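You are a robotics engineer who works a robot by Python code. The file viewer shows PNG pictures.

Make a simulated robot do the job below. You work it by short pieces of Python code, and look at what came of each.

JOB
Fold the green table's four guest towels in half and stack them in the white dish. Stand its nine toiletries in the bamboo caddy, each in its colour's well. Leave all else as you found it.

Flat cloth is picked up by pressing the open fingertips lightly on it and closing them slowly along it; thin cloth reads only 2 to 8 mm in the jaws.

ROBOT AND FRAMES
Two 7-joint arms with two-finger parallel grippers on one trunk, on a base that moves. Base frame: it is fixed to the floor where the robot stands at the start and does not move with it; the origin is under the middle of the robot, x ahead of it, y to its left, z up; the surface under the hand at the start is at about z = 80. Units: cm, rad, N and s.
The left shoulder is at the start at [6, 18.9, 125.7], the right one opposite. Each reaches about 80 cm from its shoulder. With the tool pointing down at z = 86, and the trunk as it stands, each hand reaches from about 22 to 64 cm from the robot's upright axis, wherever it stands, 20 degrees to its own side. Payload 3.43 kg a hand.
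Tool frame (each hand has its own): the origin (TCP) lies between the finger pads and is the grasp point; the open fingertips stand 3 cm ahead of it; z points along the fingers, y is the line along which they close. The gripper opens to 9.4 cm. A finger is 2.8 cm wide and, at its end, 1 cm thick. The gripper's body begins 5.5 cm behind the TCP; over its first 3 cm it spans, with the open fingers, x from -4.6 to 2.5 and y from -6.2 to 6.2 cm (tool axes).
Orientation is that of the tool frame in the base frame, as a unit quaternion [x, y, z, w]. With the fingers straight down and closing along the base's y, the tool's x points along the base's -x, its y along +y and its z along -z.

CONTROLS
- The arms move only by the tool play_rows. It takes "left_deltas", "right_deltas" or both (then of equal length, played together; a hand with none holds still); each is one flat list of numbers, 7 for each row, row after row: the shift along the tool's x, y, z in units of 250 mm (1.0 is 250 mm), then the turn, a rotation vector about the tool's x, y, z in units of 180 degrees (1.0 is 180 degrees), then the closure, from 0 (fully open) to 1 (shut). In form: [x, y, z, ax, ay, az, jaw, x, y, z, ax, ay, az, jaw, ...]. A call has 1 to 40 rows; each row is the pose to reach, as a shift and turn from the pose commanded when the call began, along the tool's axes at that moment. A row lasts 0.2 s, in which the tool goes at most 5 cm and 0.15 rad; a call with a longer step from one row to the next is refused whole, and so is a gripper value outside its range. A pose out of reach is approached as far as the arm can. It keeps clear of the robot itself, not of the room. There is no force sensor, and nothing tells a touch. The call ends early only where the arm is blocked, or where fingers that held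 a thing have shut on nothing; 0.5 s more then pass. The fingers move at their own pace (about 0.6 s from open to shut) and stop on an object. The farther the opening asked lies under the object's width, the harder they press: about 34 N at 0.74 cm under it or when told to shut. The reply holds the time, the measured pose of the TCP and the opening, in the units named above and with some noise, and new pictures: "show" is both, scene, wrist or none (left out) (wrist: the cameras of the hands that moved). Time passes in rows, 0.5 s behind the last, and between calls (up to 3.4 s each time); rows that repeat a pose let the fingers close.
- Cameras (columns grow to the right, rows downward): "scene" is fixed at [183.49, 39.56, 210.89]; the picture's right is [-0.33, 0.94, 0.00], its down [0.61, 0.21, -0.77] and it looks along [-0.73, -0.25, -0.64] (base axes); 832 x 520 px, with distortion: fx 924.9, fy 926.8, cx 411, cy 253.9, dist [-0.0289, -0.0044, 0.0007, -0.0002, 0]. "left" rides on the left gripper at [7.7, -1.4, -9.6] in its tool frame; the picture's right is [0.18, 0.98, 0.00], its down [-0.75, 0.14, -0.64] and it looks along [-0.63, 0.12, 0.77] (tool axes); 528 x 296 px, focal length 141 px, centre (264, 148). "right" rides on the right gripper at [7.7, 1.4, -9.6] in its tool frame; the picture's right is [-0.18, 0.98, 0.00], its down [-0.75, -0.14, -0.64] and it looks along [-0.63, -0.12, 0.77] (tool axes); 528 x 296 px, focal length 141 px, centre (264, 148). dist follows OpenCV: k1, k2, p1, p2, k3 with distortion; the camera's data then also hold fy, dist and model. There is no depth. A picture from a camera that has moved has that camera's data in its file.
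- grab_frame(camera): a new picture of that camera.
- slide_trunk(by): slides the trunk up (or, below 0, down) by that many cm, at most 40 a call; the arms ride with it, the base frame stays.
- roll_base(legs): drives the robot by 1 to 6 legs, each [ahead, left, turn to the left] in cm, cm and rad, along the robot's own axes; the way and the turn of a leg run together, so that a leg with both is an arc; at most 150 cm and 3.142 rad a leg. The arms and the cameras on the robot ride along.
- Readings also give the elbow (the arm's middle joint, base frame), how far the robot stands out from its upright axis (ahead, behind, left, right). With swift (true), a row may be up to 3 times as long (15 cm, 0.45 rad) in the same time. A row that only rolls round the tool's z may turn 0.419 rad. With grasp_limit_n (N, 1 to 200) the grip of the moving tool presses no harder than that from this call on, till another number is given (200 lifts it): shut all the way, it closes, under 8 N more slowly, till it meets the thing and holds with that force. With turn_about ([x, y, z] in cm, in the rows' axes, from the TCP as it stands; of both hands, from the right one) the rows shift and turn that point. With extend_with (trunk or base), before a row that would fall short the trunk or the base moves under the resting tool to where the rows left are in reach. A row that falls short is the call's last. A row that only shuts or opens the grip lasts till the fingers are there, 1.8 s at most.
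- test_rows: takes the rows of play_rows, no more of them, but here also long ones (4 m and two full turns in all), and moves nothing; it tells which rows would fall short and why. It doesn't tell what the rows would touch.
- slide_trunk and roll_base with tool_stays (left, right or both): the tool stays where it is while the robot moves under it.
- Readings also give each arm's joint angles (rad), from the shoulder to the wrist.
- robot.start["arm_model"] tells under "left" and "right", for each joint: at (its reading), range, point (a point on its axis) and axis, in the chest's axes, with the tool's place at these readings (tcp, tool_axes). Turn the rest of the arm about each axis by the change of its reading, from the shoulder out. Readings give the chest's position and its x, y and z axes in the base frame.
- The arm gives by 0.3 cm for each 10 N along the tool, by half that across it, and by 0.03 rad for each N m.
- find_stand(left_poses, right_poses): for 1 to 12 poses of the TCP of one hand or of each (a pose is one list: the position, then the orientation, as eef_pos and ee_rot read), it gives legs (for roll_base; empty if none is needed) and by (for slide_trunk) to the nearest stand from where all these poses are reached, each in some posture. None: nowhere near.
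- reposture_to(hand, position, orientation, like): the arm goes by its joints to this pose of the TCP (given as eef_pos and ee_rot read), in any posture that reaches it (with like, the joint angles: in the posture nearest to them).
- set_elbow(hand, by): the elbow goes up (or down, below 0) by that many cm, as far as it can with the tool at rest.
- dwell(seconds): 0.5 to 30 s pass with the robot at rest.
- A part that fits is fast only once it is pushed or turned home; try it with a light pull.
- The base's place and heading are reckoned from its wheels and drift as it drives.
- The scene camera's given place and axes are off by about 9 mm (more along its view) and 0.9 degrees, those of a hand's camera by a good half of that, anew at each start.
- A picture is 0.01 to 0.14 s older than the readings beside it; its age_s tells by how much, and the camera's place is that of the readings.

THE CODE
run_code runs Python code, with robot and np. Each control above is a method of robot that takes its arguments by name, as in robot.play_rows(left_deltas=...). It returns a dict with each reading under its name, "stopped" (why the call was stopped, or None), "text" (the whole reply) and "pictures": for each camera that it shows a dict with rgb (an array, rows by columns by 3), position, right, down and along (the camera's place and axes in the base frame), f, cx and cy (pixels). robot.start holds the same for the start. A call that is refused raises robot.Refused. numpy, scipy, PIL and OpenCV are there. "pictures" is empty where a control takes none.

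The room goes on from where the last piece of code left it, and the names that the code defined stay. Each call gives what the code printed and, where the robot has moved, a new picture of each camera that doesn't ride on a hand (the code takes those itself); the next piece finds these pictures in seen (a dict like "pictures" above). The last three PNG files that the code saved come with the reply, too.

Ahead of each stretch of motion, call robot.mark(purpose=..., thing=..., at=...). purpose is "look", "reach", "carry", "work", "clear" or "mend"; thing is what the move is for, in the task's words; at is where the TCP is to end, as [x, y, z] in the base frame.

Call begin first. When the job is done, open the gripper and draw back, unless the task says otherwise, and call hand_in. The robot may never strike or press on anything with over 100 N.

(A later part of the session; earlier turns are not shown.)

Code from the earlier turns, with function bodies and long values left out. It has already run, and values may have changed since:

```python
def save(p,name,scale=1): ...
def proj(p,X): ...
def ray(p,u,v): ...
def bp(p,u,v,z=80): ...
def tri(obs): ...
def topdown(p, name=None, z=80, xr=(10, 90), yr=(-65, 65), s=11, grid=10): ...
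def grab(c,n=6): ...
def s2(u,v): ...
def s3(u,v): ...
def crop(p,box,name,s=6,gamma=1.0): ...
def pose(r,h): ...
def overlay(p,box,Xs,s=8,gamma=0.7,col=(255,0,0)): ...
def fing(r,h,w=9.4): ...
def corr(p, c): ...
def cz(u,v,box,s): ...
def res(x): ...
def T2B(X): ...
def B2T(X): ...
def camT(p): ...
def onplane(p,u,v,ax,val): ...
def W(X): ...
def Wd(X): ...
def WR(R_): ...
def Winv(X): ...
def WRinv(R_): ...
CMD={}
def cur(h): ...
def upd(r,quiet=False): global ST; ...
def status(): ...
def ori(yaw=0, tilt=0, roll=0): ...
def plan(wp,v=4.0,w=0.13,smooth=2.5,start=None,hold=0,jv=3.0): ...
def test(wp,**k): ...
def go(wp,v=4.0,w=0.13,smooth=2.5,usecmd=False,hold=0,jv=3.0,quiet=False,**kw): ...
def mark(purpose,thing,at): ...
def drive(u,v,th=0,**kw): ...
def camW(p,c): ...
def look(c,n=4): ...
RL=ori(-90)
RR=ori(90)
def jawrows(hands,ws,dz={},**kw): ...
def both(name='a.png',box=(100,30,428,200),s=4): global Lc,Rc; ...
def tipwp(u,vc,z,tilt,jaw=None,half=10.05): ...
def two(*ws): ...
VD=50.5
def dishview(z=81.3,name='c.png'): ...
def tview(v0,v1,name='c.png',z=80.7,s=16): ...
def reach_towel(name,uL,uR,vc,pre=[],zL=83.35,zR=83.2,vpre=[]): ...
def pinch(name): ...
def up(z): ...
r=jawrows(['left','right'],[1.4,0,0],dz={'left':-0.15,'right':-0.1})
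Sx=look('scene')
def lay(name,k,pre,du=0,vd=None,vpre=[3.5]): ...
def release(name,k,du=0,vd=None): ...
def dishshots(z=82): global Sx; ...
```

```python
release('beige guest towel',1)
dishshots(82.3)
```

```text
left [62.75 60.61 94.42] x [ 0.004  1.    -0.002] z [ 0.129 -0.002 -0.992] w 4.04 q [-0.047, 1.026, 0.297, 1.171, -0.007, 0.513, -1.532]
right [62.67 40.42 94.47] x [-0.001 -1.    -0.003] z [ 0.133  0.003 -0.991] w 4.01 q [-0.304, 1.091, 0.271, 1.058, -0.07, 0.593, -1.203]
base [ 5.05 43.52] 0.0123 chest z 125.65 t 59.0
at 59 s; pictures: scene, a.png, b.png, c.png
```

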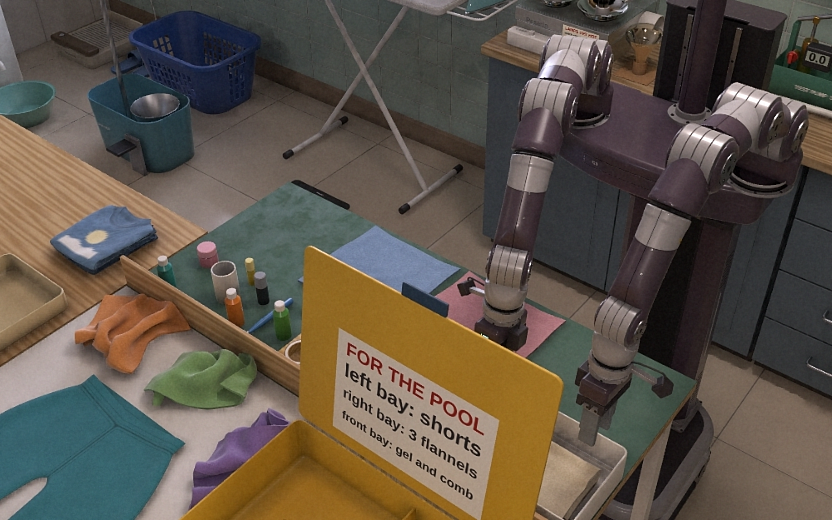

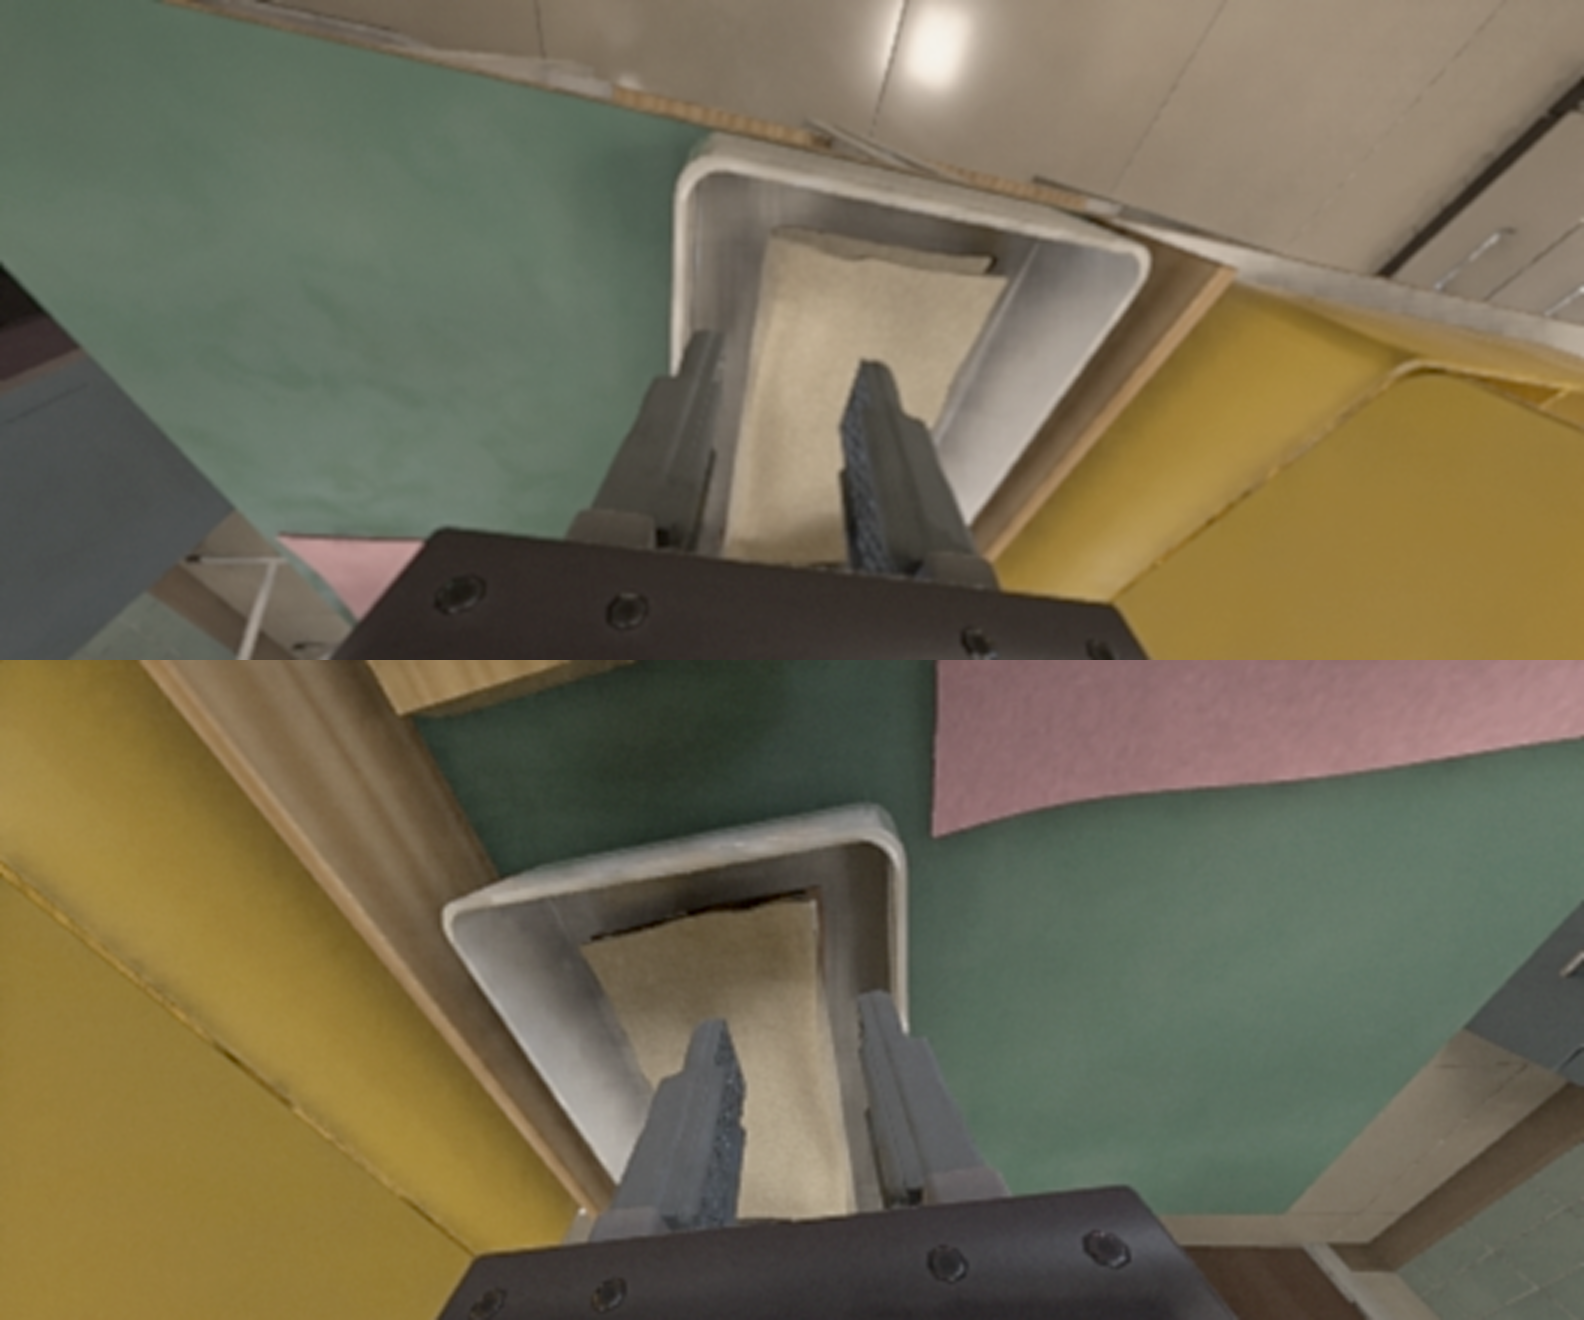

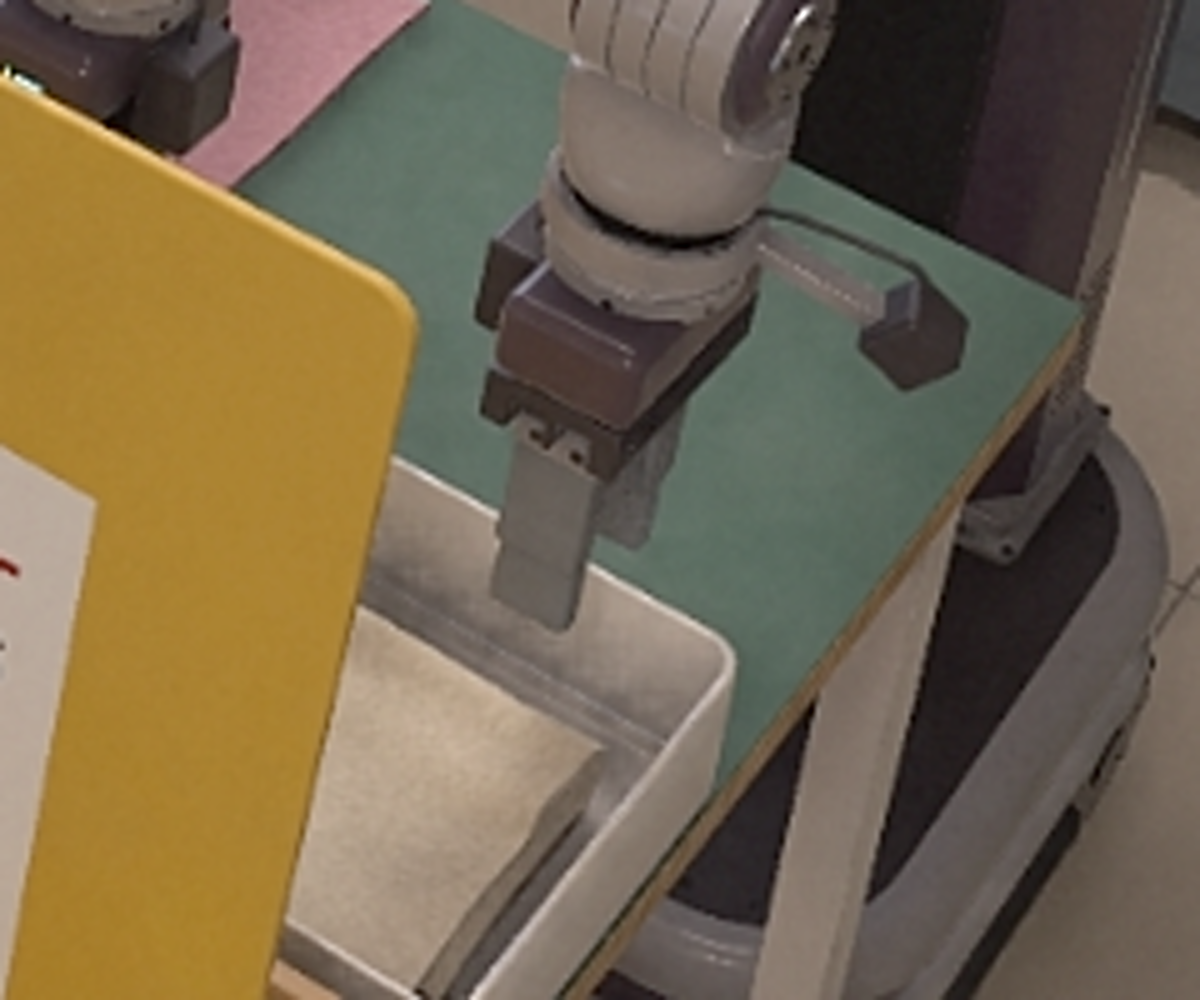

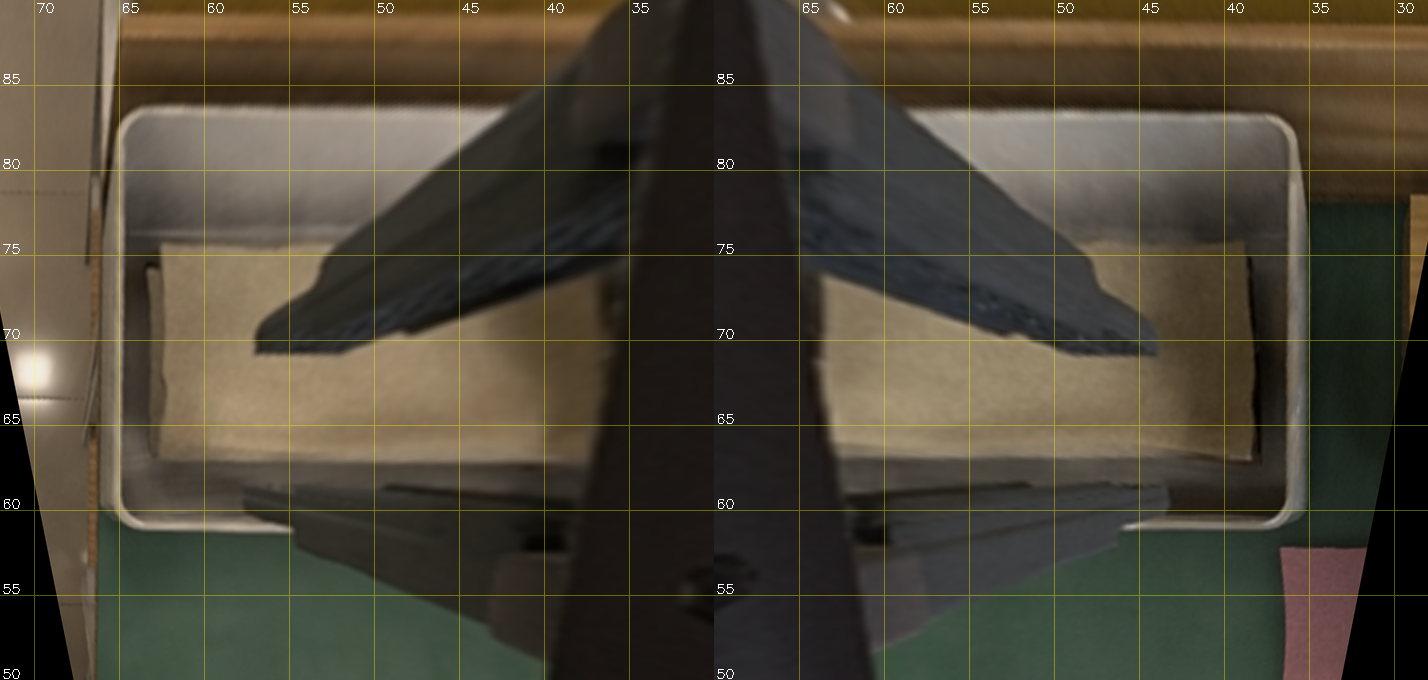

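```python
reach_towel('pink guest towel',45.15,44.75,24.5,[tipwp(52,41,90,3,5)],vpre=[4])
```

```text
left [45.07 34.49 83.73] x [-0.001  1.     0.001] z [ 0.006  0.001 -1.   ] w 5.04 q [-0.696, 1.18, 0.412, 1.159, -0.009, 0.387, -0.874]
right [44.6  14.36 83.42] x [-0.007 -1.    -0.001] z [ 0.003  0.    -1.   ] w 4.88 q [0.309, 0.977, 0.627, 1.447, 0.005, 0.089, -1.868]
base [ 5.05 43.52] 0.0123 chest z 125.7 t 62.5
at 63 s; pictures: scene, a.png, c.png
```

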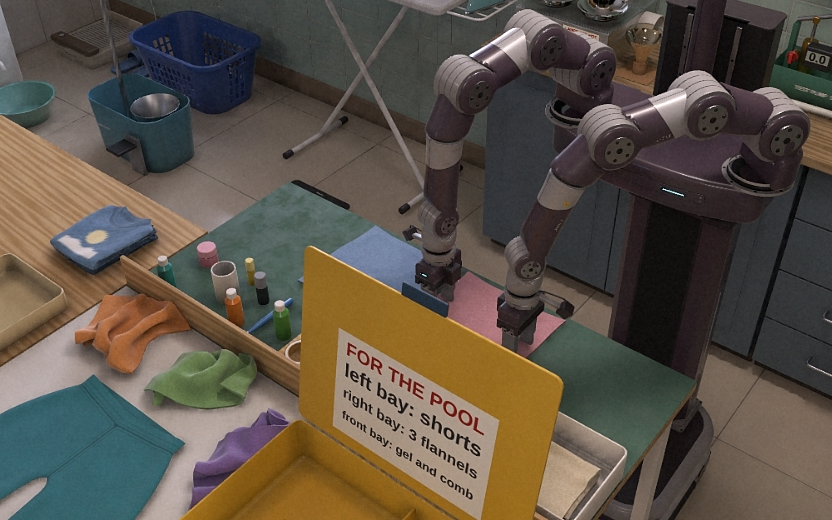

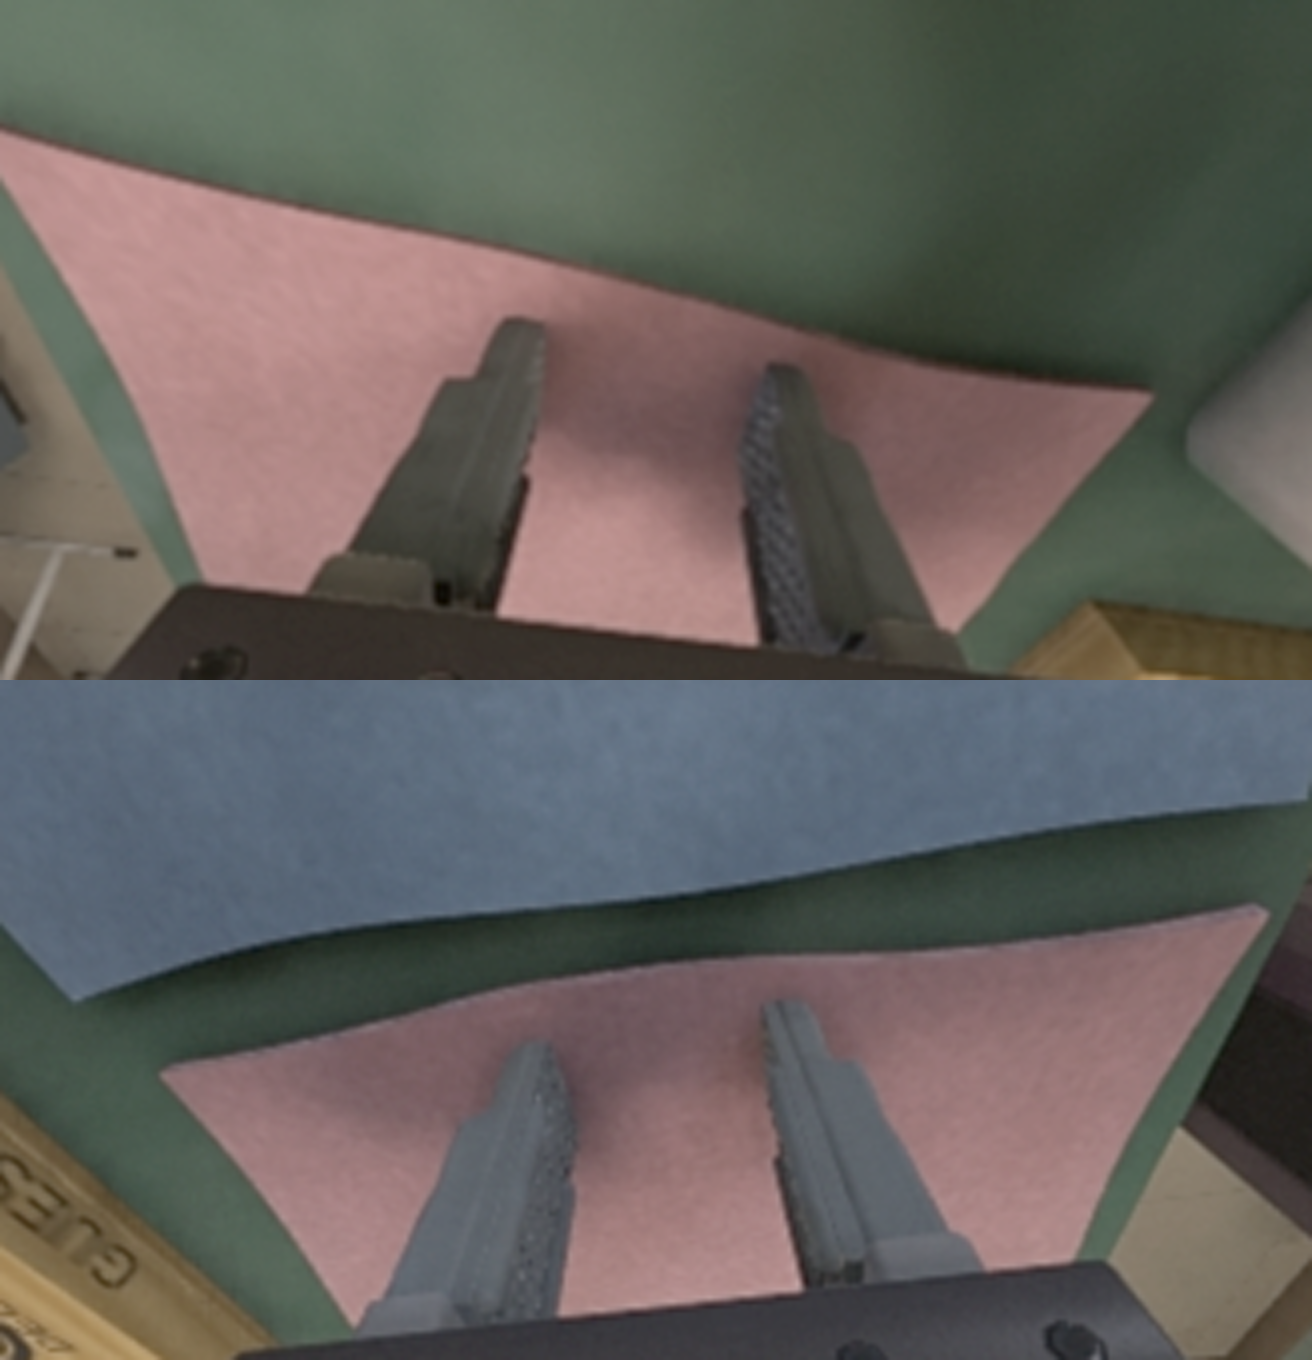

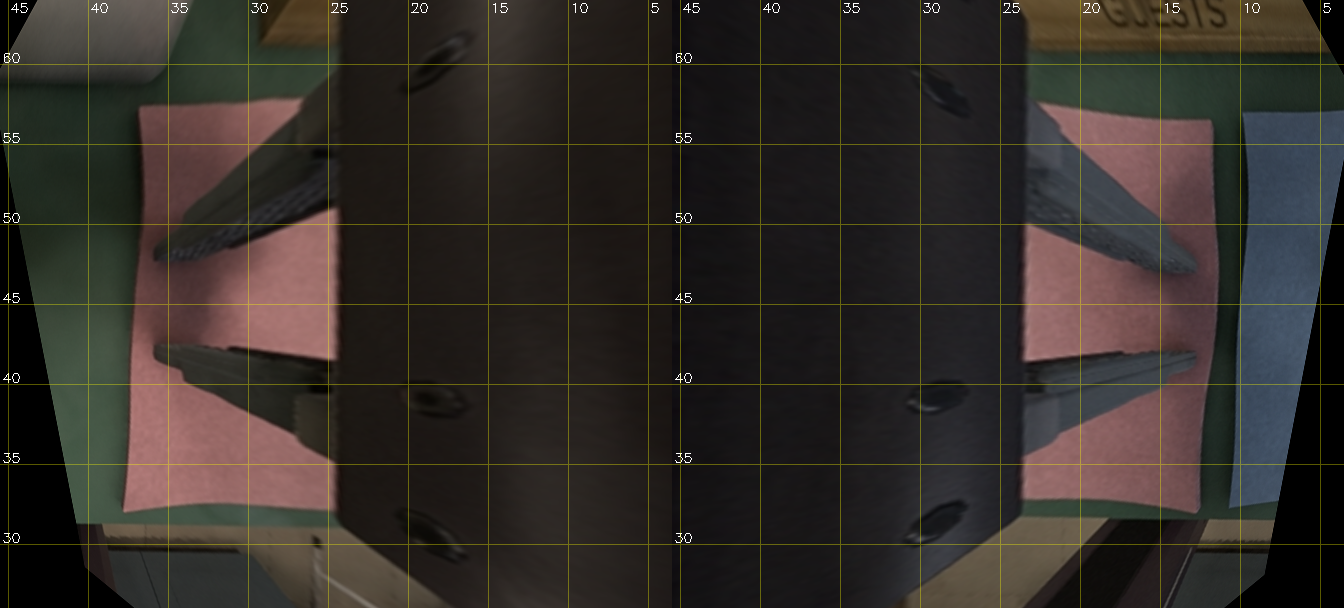

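```python
def pinch(name):
    c=(cur('left')[0]+cur('right')[0])/2
    mark('work',name,c)
    r=jawrows(['left','right'],[4.5,4,3.5,3,2.5,2,1.4,0,0])
    return (not r['stopped']) and 0.25<r['left_gripper_width']<1.3 and 0.25<r['right_gripper_width']<1.3
ok=pinch('pink guest towel')
if ok:
    mark('work','pink guest towel',[44.9,24.5,101])
    go(two(up(96),up(101)),v=[2.2,3],usecmd=True)
both(); Sx=look('scene');crop(Sx,(380,160,620,360),'b.png',5,0.8)
```

```text
left [45.03 34.46 83.74] x [ 0.004  1.    -0.002] z [ 0.003 -0.002 -1.   ] w 0.64 q [-0.696, 1.18, 0.41, 1.159, -0.002, 0.387, -0.885]
right [44.6  14.38 83.42] x [-0.007 -1.     0.   ] z [ 0.  0. -1.] w 0.46 q [0.309, 0.981, 0.62, 1.452, 0.002, 0.091, -1.866]
base [ 5.05 43.52] 0.0123 chest z 125.68 t 70.7
left [ 45.05  34.63 101.  ] x [0.004 1.    0.   ] z [ 0.  0. -1.] w 0.45 q [-0.693, 0.696, 0.391, 1.464, 0.0, 0.588, -0.89]
right [ 44.6   14.46 100.93] x [-0.006 -1.    -0.003] z [-0.001  0.003 -1.   ] w 0.46 q [0.307, 0.454, 0.538, 1.801, 0.005, 0.349, -1.868]
base [ 5.05 43.52] 0.0123 chest z 125.66 t 73.8
at 75 s; pictures: scene, a.png, b.png
```

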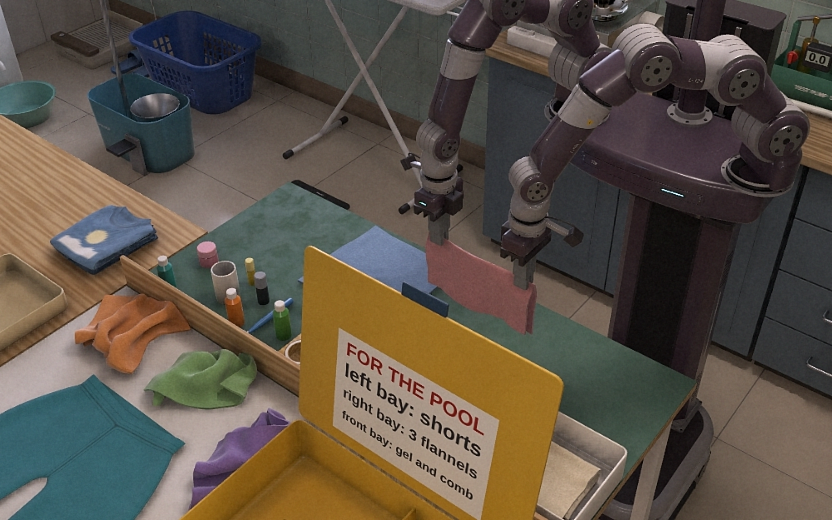

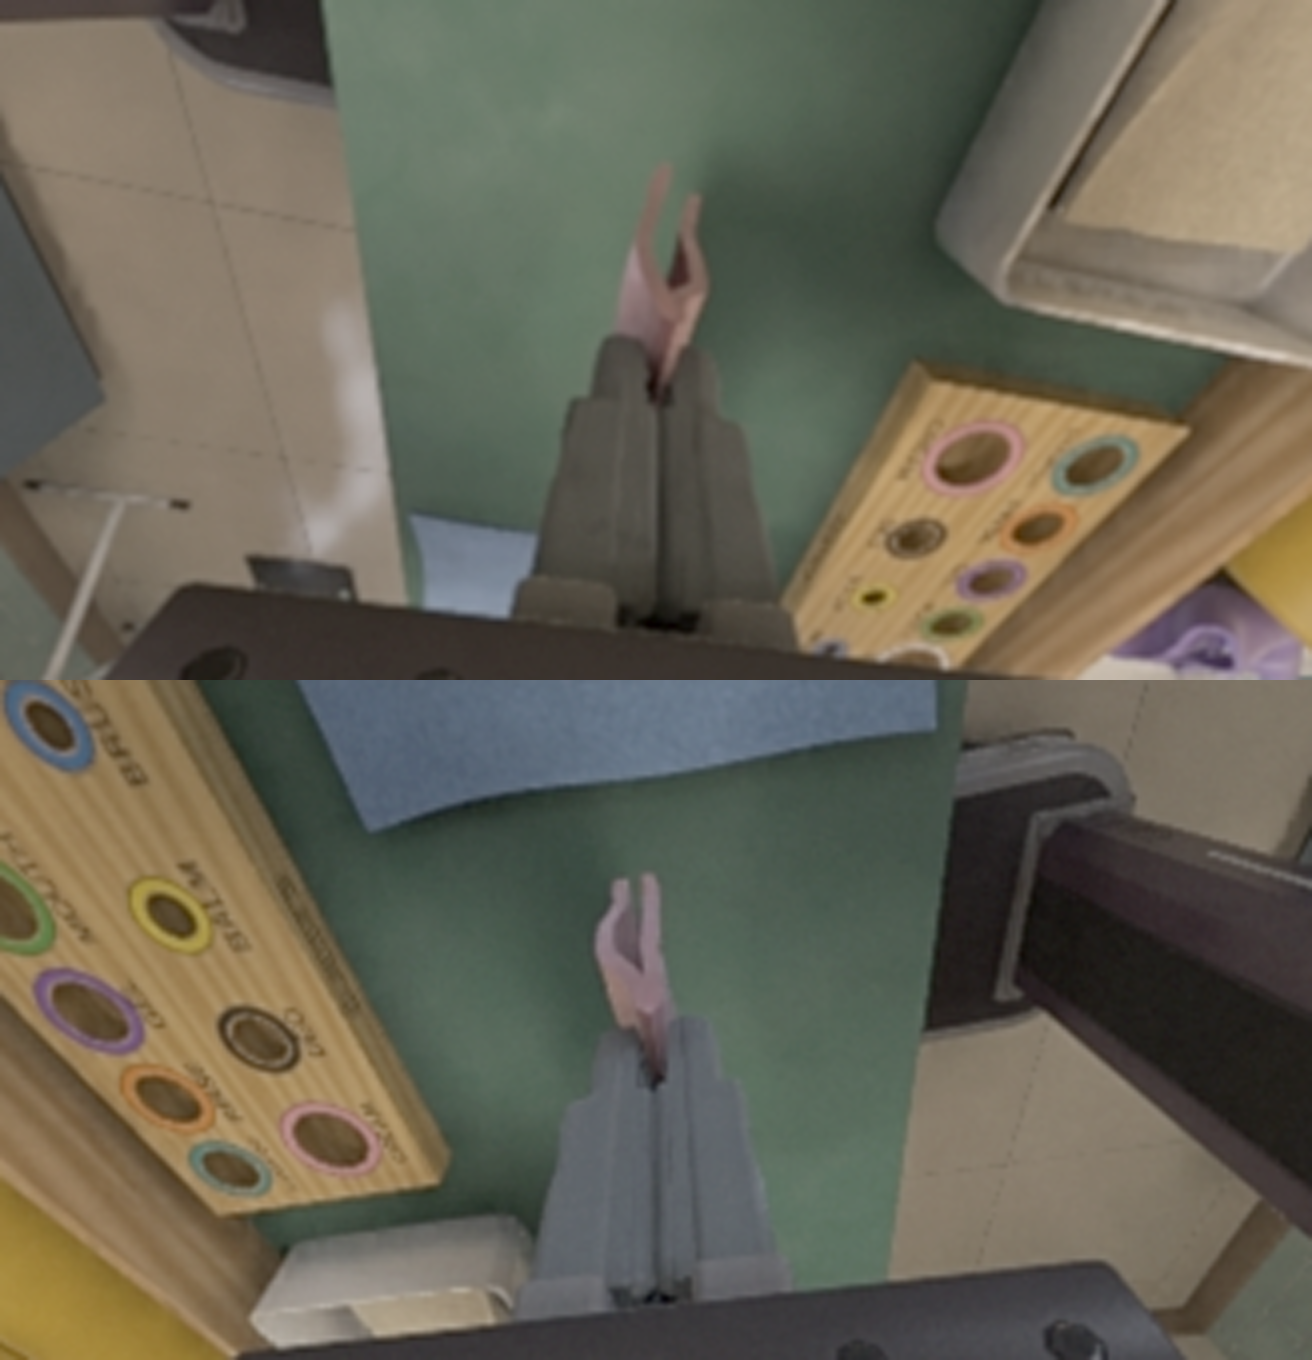

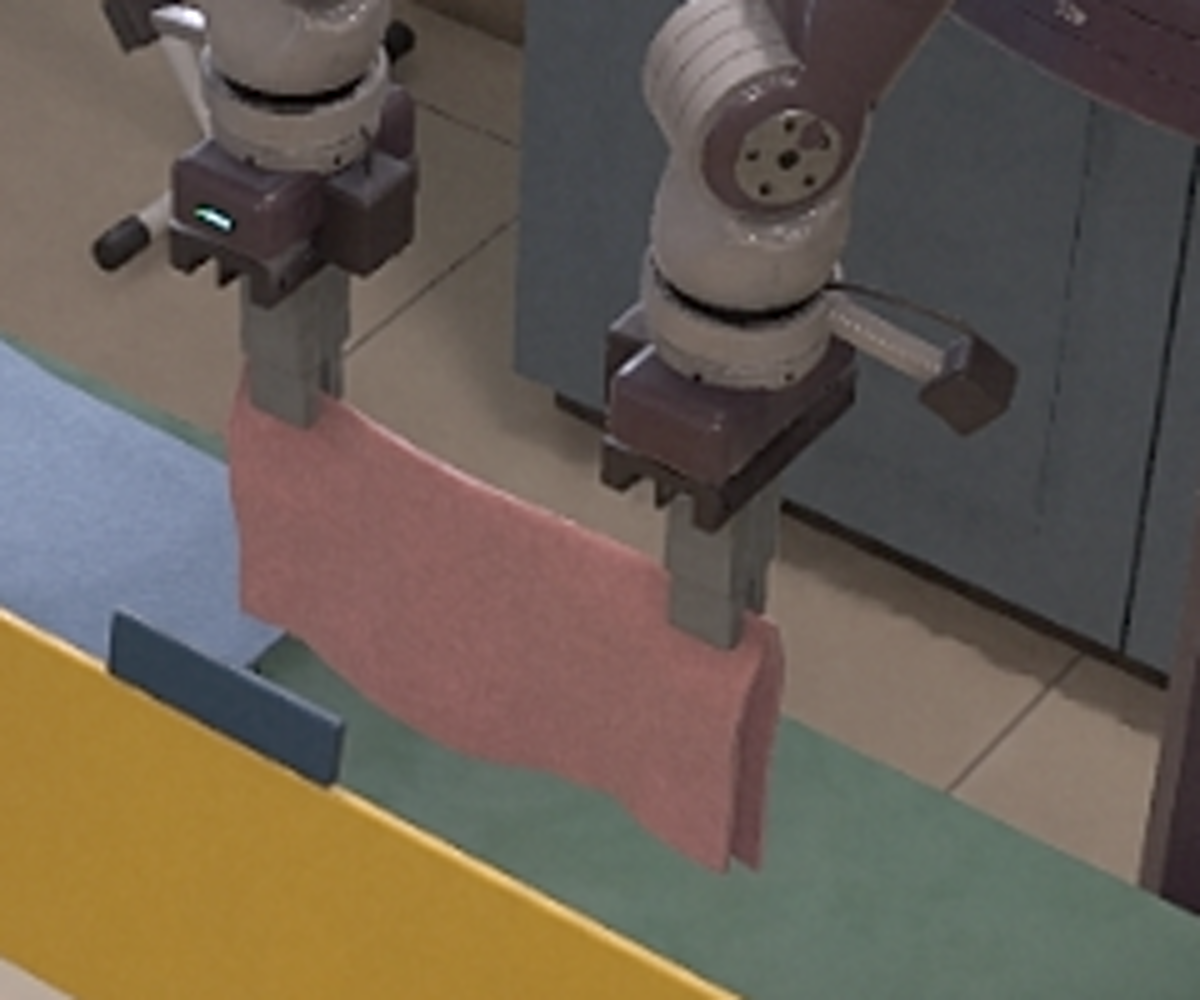

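```python
r=lay('pink guest towel',2.7,[tipwp(53,36,101.3,10)])
dishshots(83.3)
```

```text
left [63.93 60.73 87.34] x [0.    1.    0.001] z [ 0.264  0.001 -0.965] w 0.44 q [-0.049, 1.183, 0.347, 1.08, -0.051, 0.262, -1.485]
right [63.97 40.62 87.34] x [ 0.004 -1.     0.001] z [ 0.262 -0.    -0.965] w 0.44 q [-0.316, 1.253, 0.321, 0.937, -0.227, 0.384, -1.047]
base [ 5.05 43.52] 0.0123 chest z 125.65 t 80.9
at 81 s; pictures: scene, a.png, b.png, c.png
```

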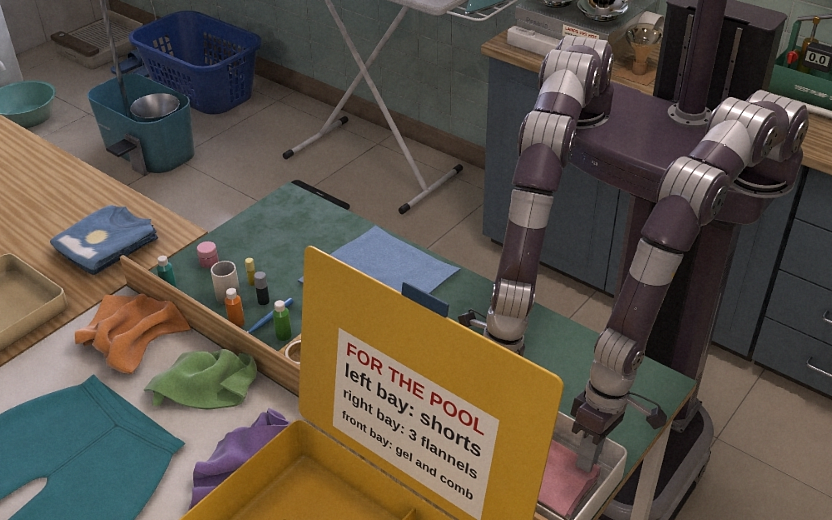

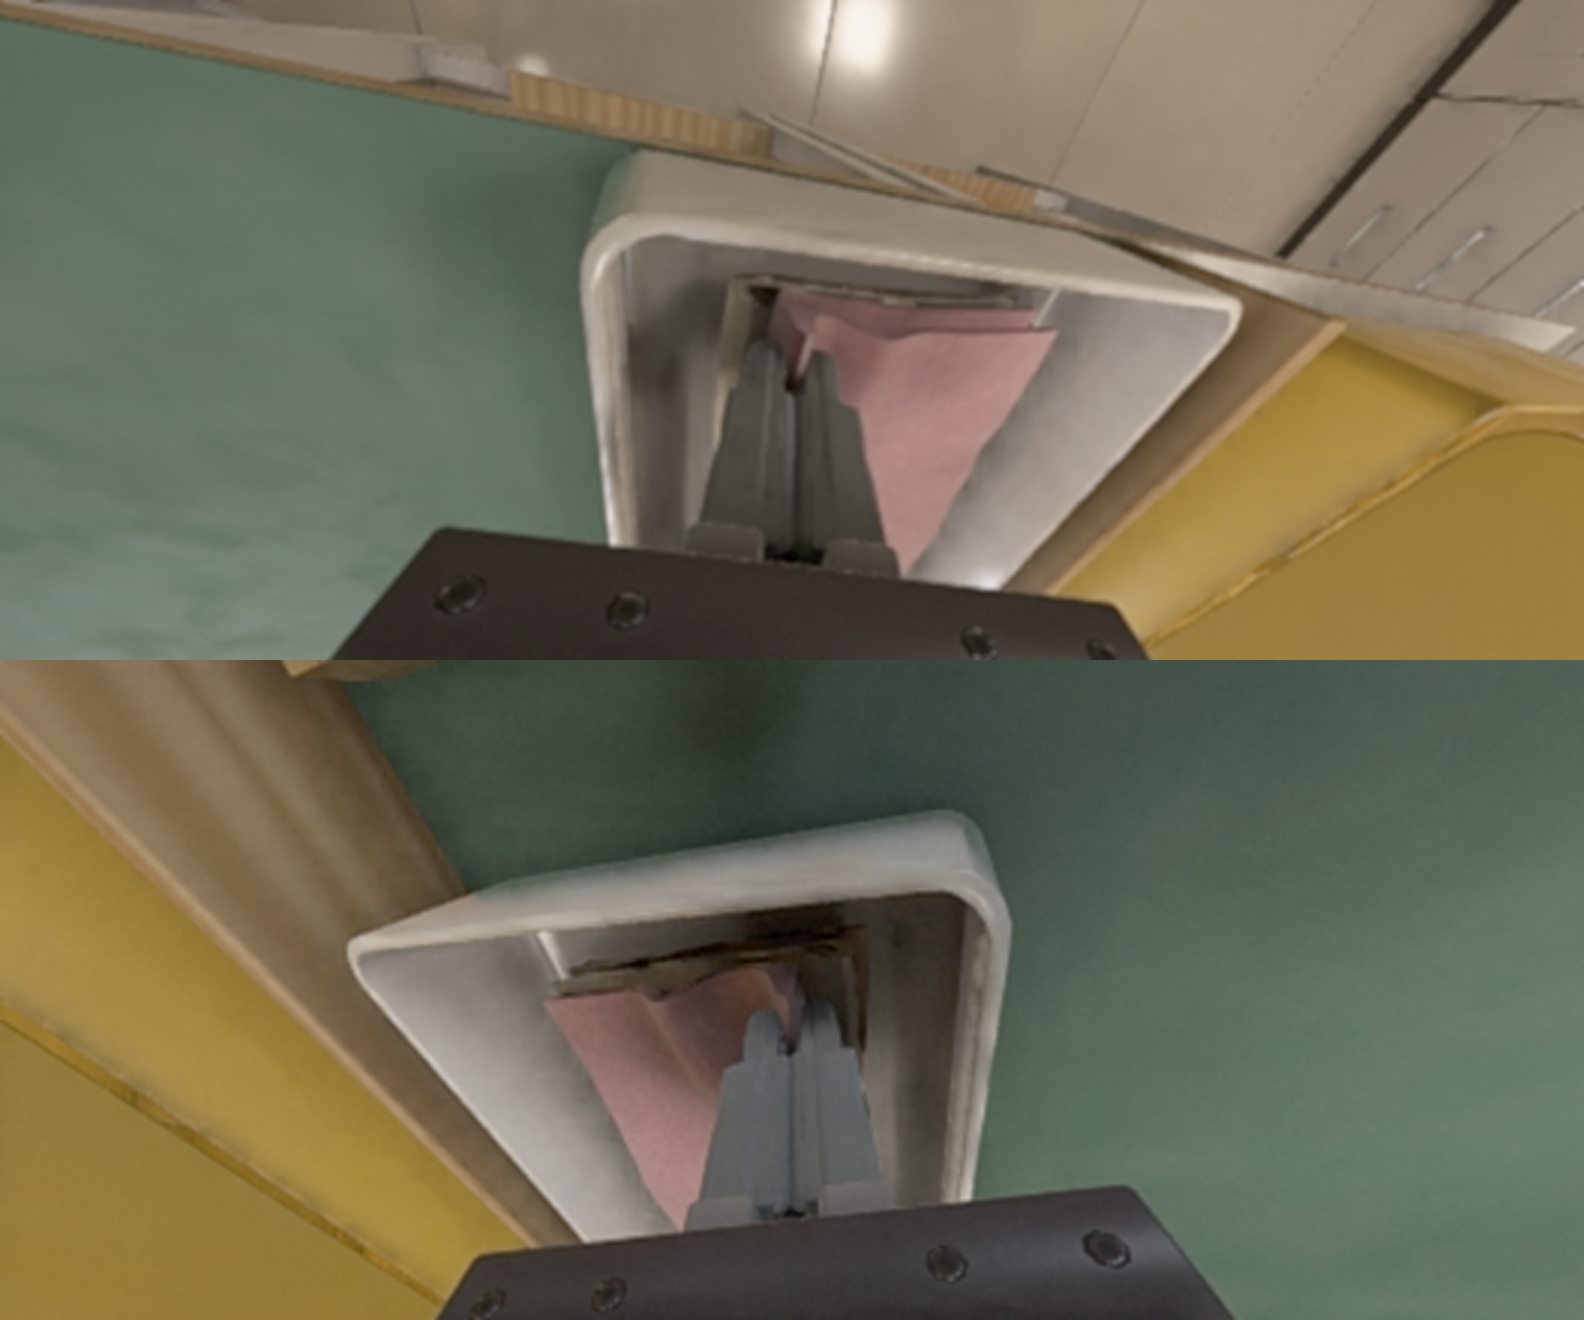

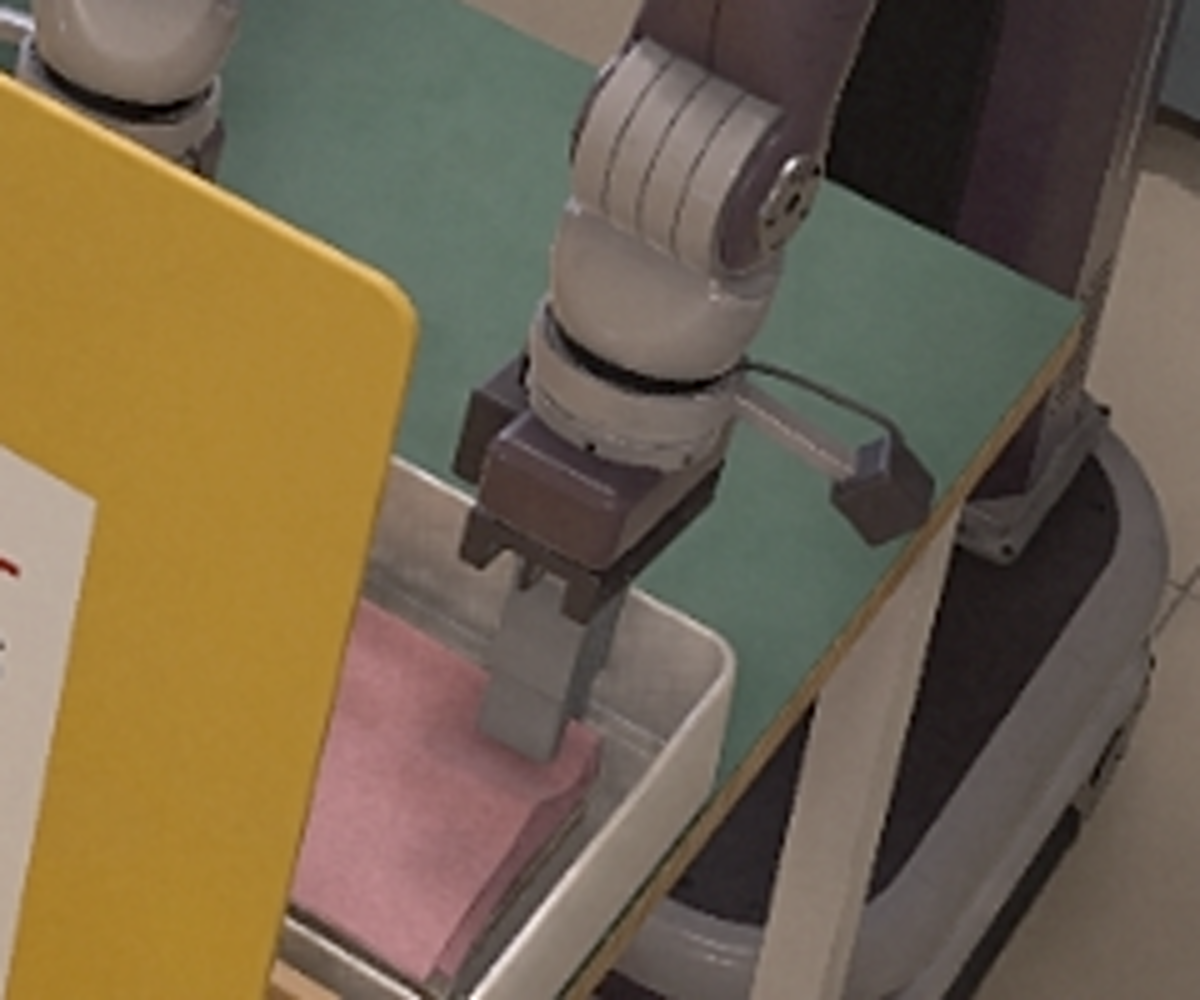

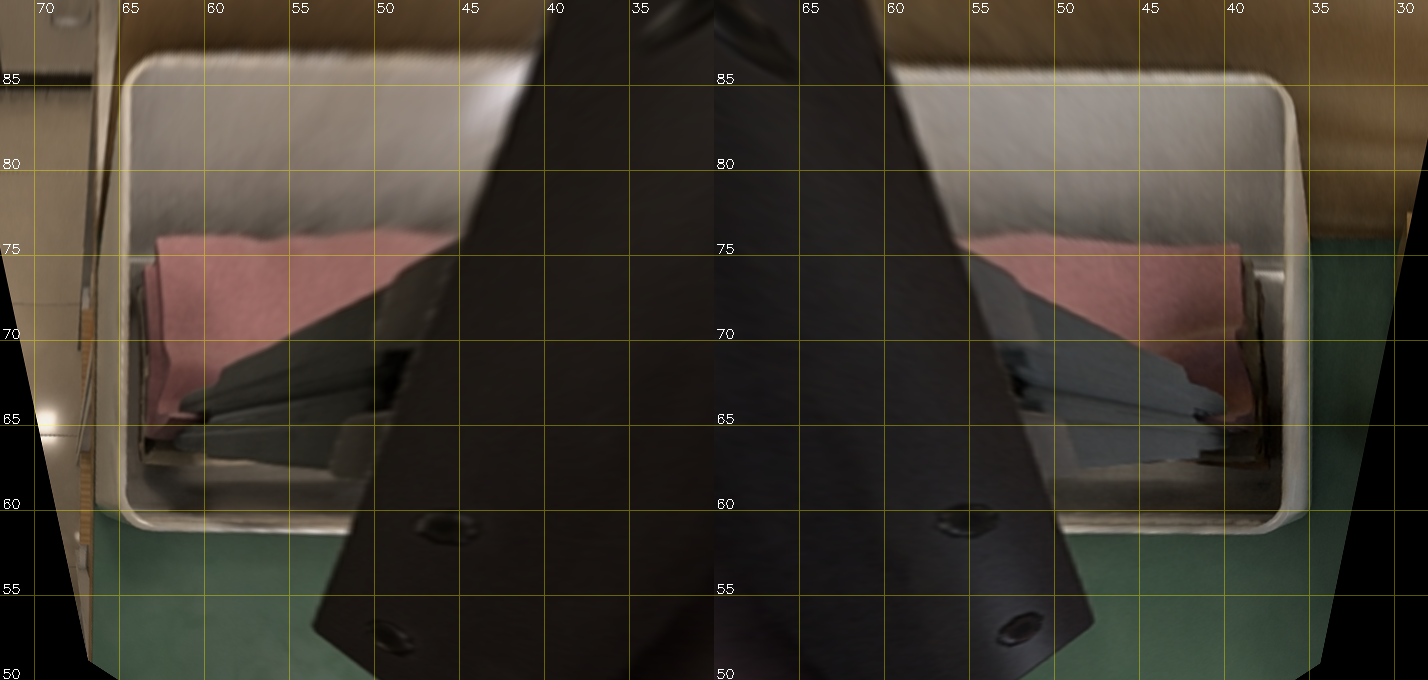

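```python
dz=2.16
mark('clear','pink guest towel',[62,VD,94.5])
go(two(tipwp(64.2,VD,82.3+dz,15),tipwp(64.2,VD,82.3+dz,15,2.4),tipwp(64.2,VD,82.4+dz,15,2.4),tipwp(64.2,VD,86+dz,13,2.4),tipwp(61,VD,92,6,4.5)),v=[0.5,1,0.1,2,3],smooth=1.5,jv=1.5)
dishshots(83.5)
```

```text
left [60.76 60.34 95.03] x [0.    1.    0.002] z [ 0.099  0.002 -0.995] w 4.54 q [-0.056, 0.962, 0.332, 1.239, -0.014, 0.508, -1.513]
right [60.8  40.35 94.94] x [-0.005 -1.     0.001] z [ 0.101 -0.002 -0.995] w 4.5 q [-0.311, 1.026, 0.312, 1.115, -0.063, 0.592, -1.196]
base [ 5.05 43.52] 0.0123 chest z 125.65 t 83.7
at 84 s; pictures: scene, a.png, b.png, c.png
```

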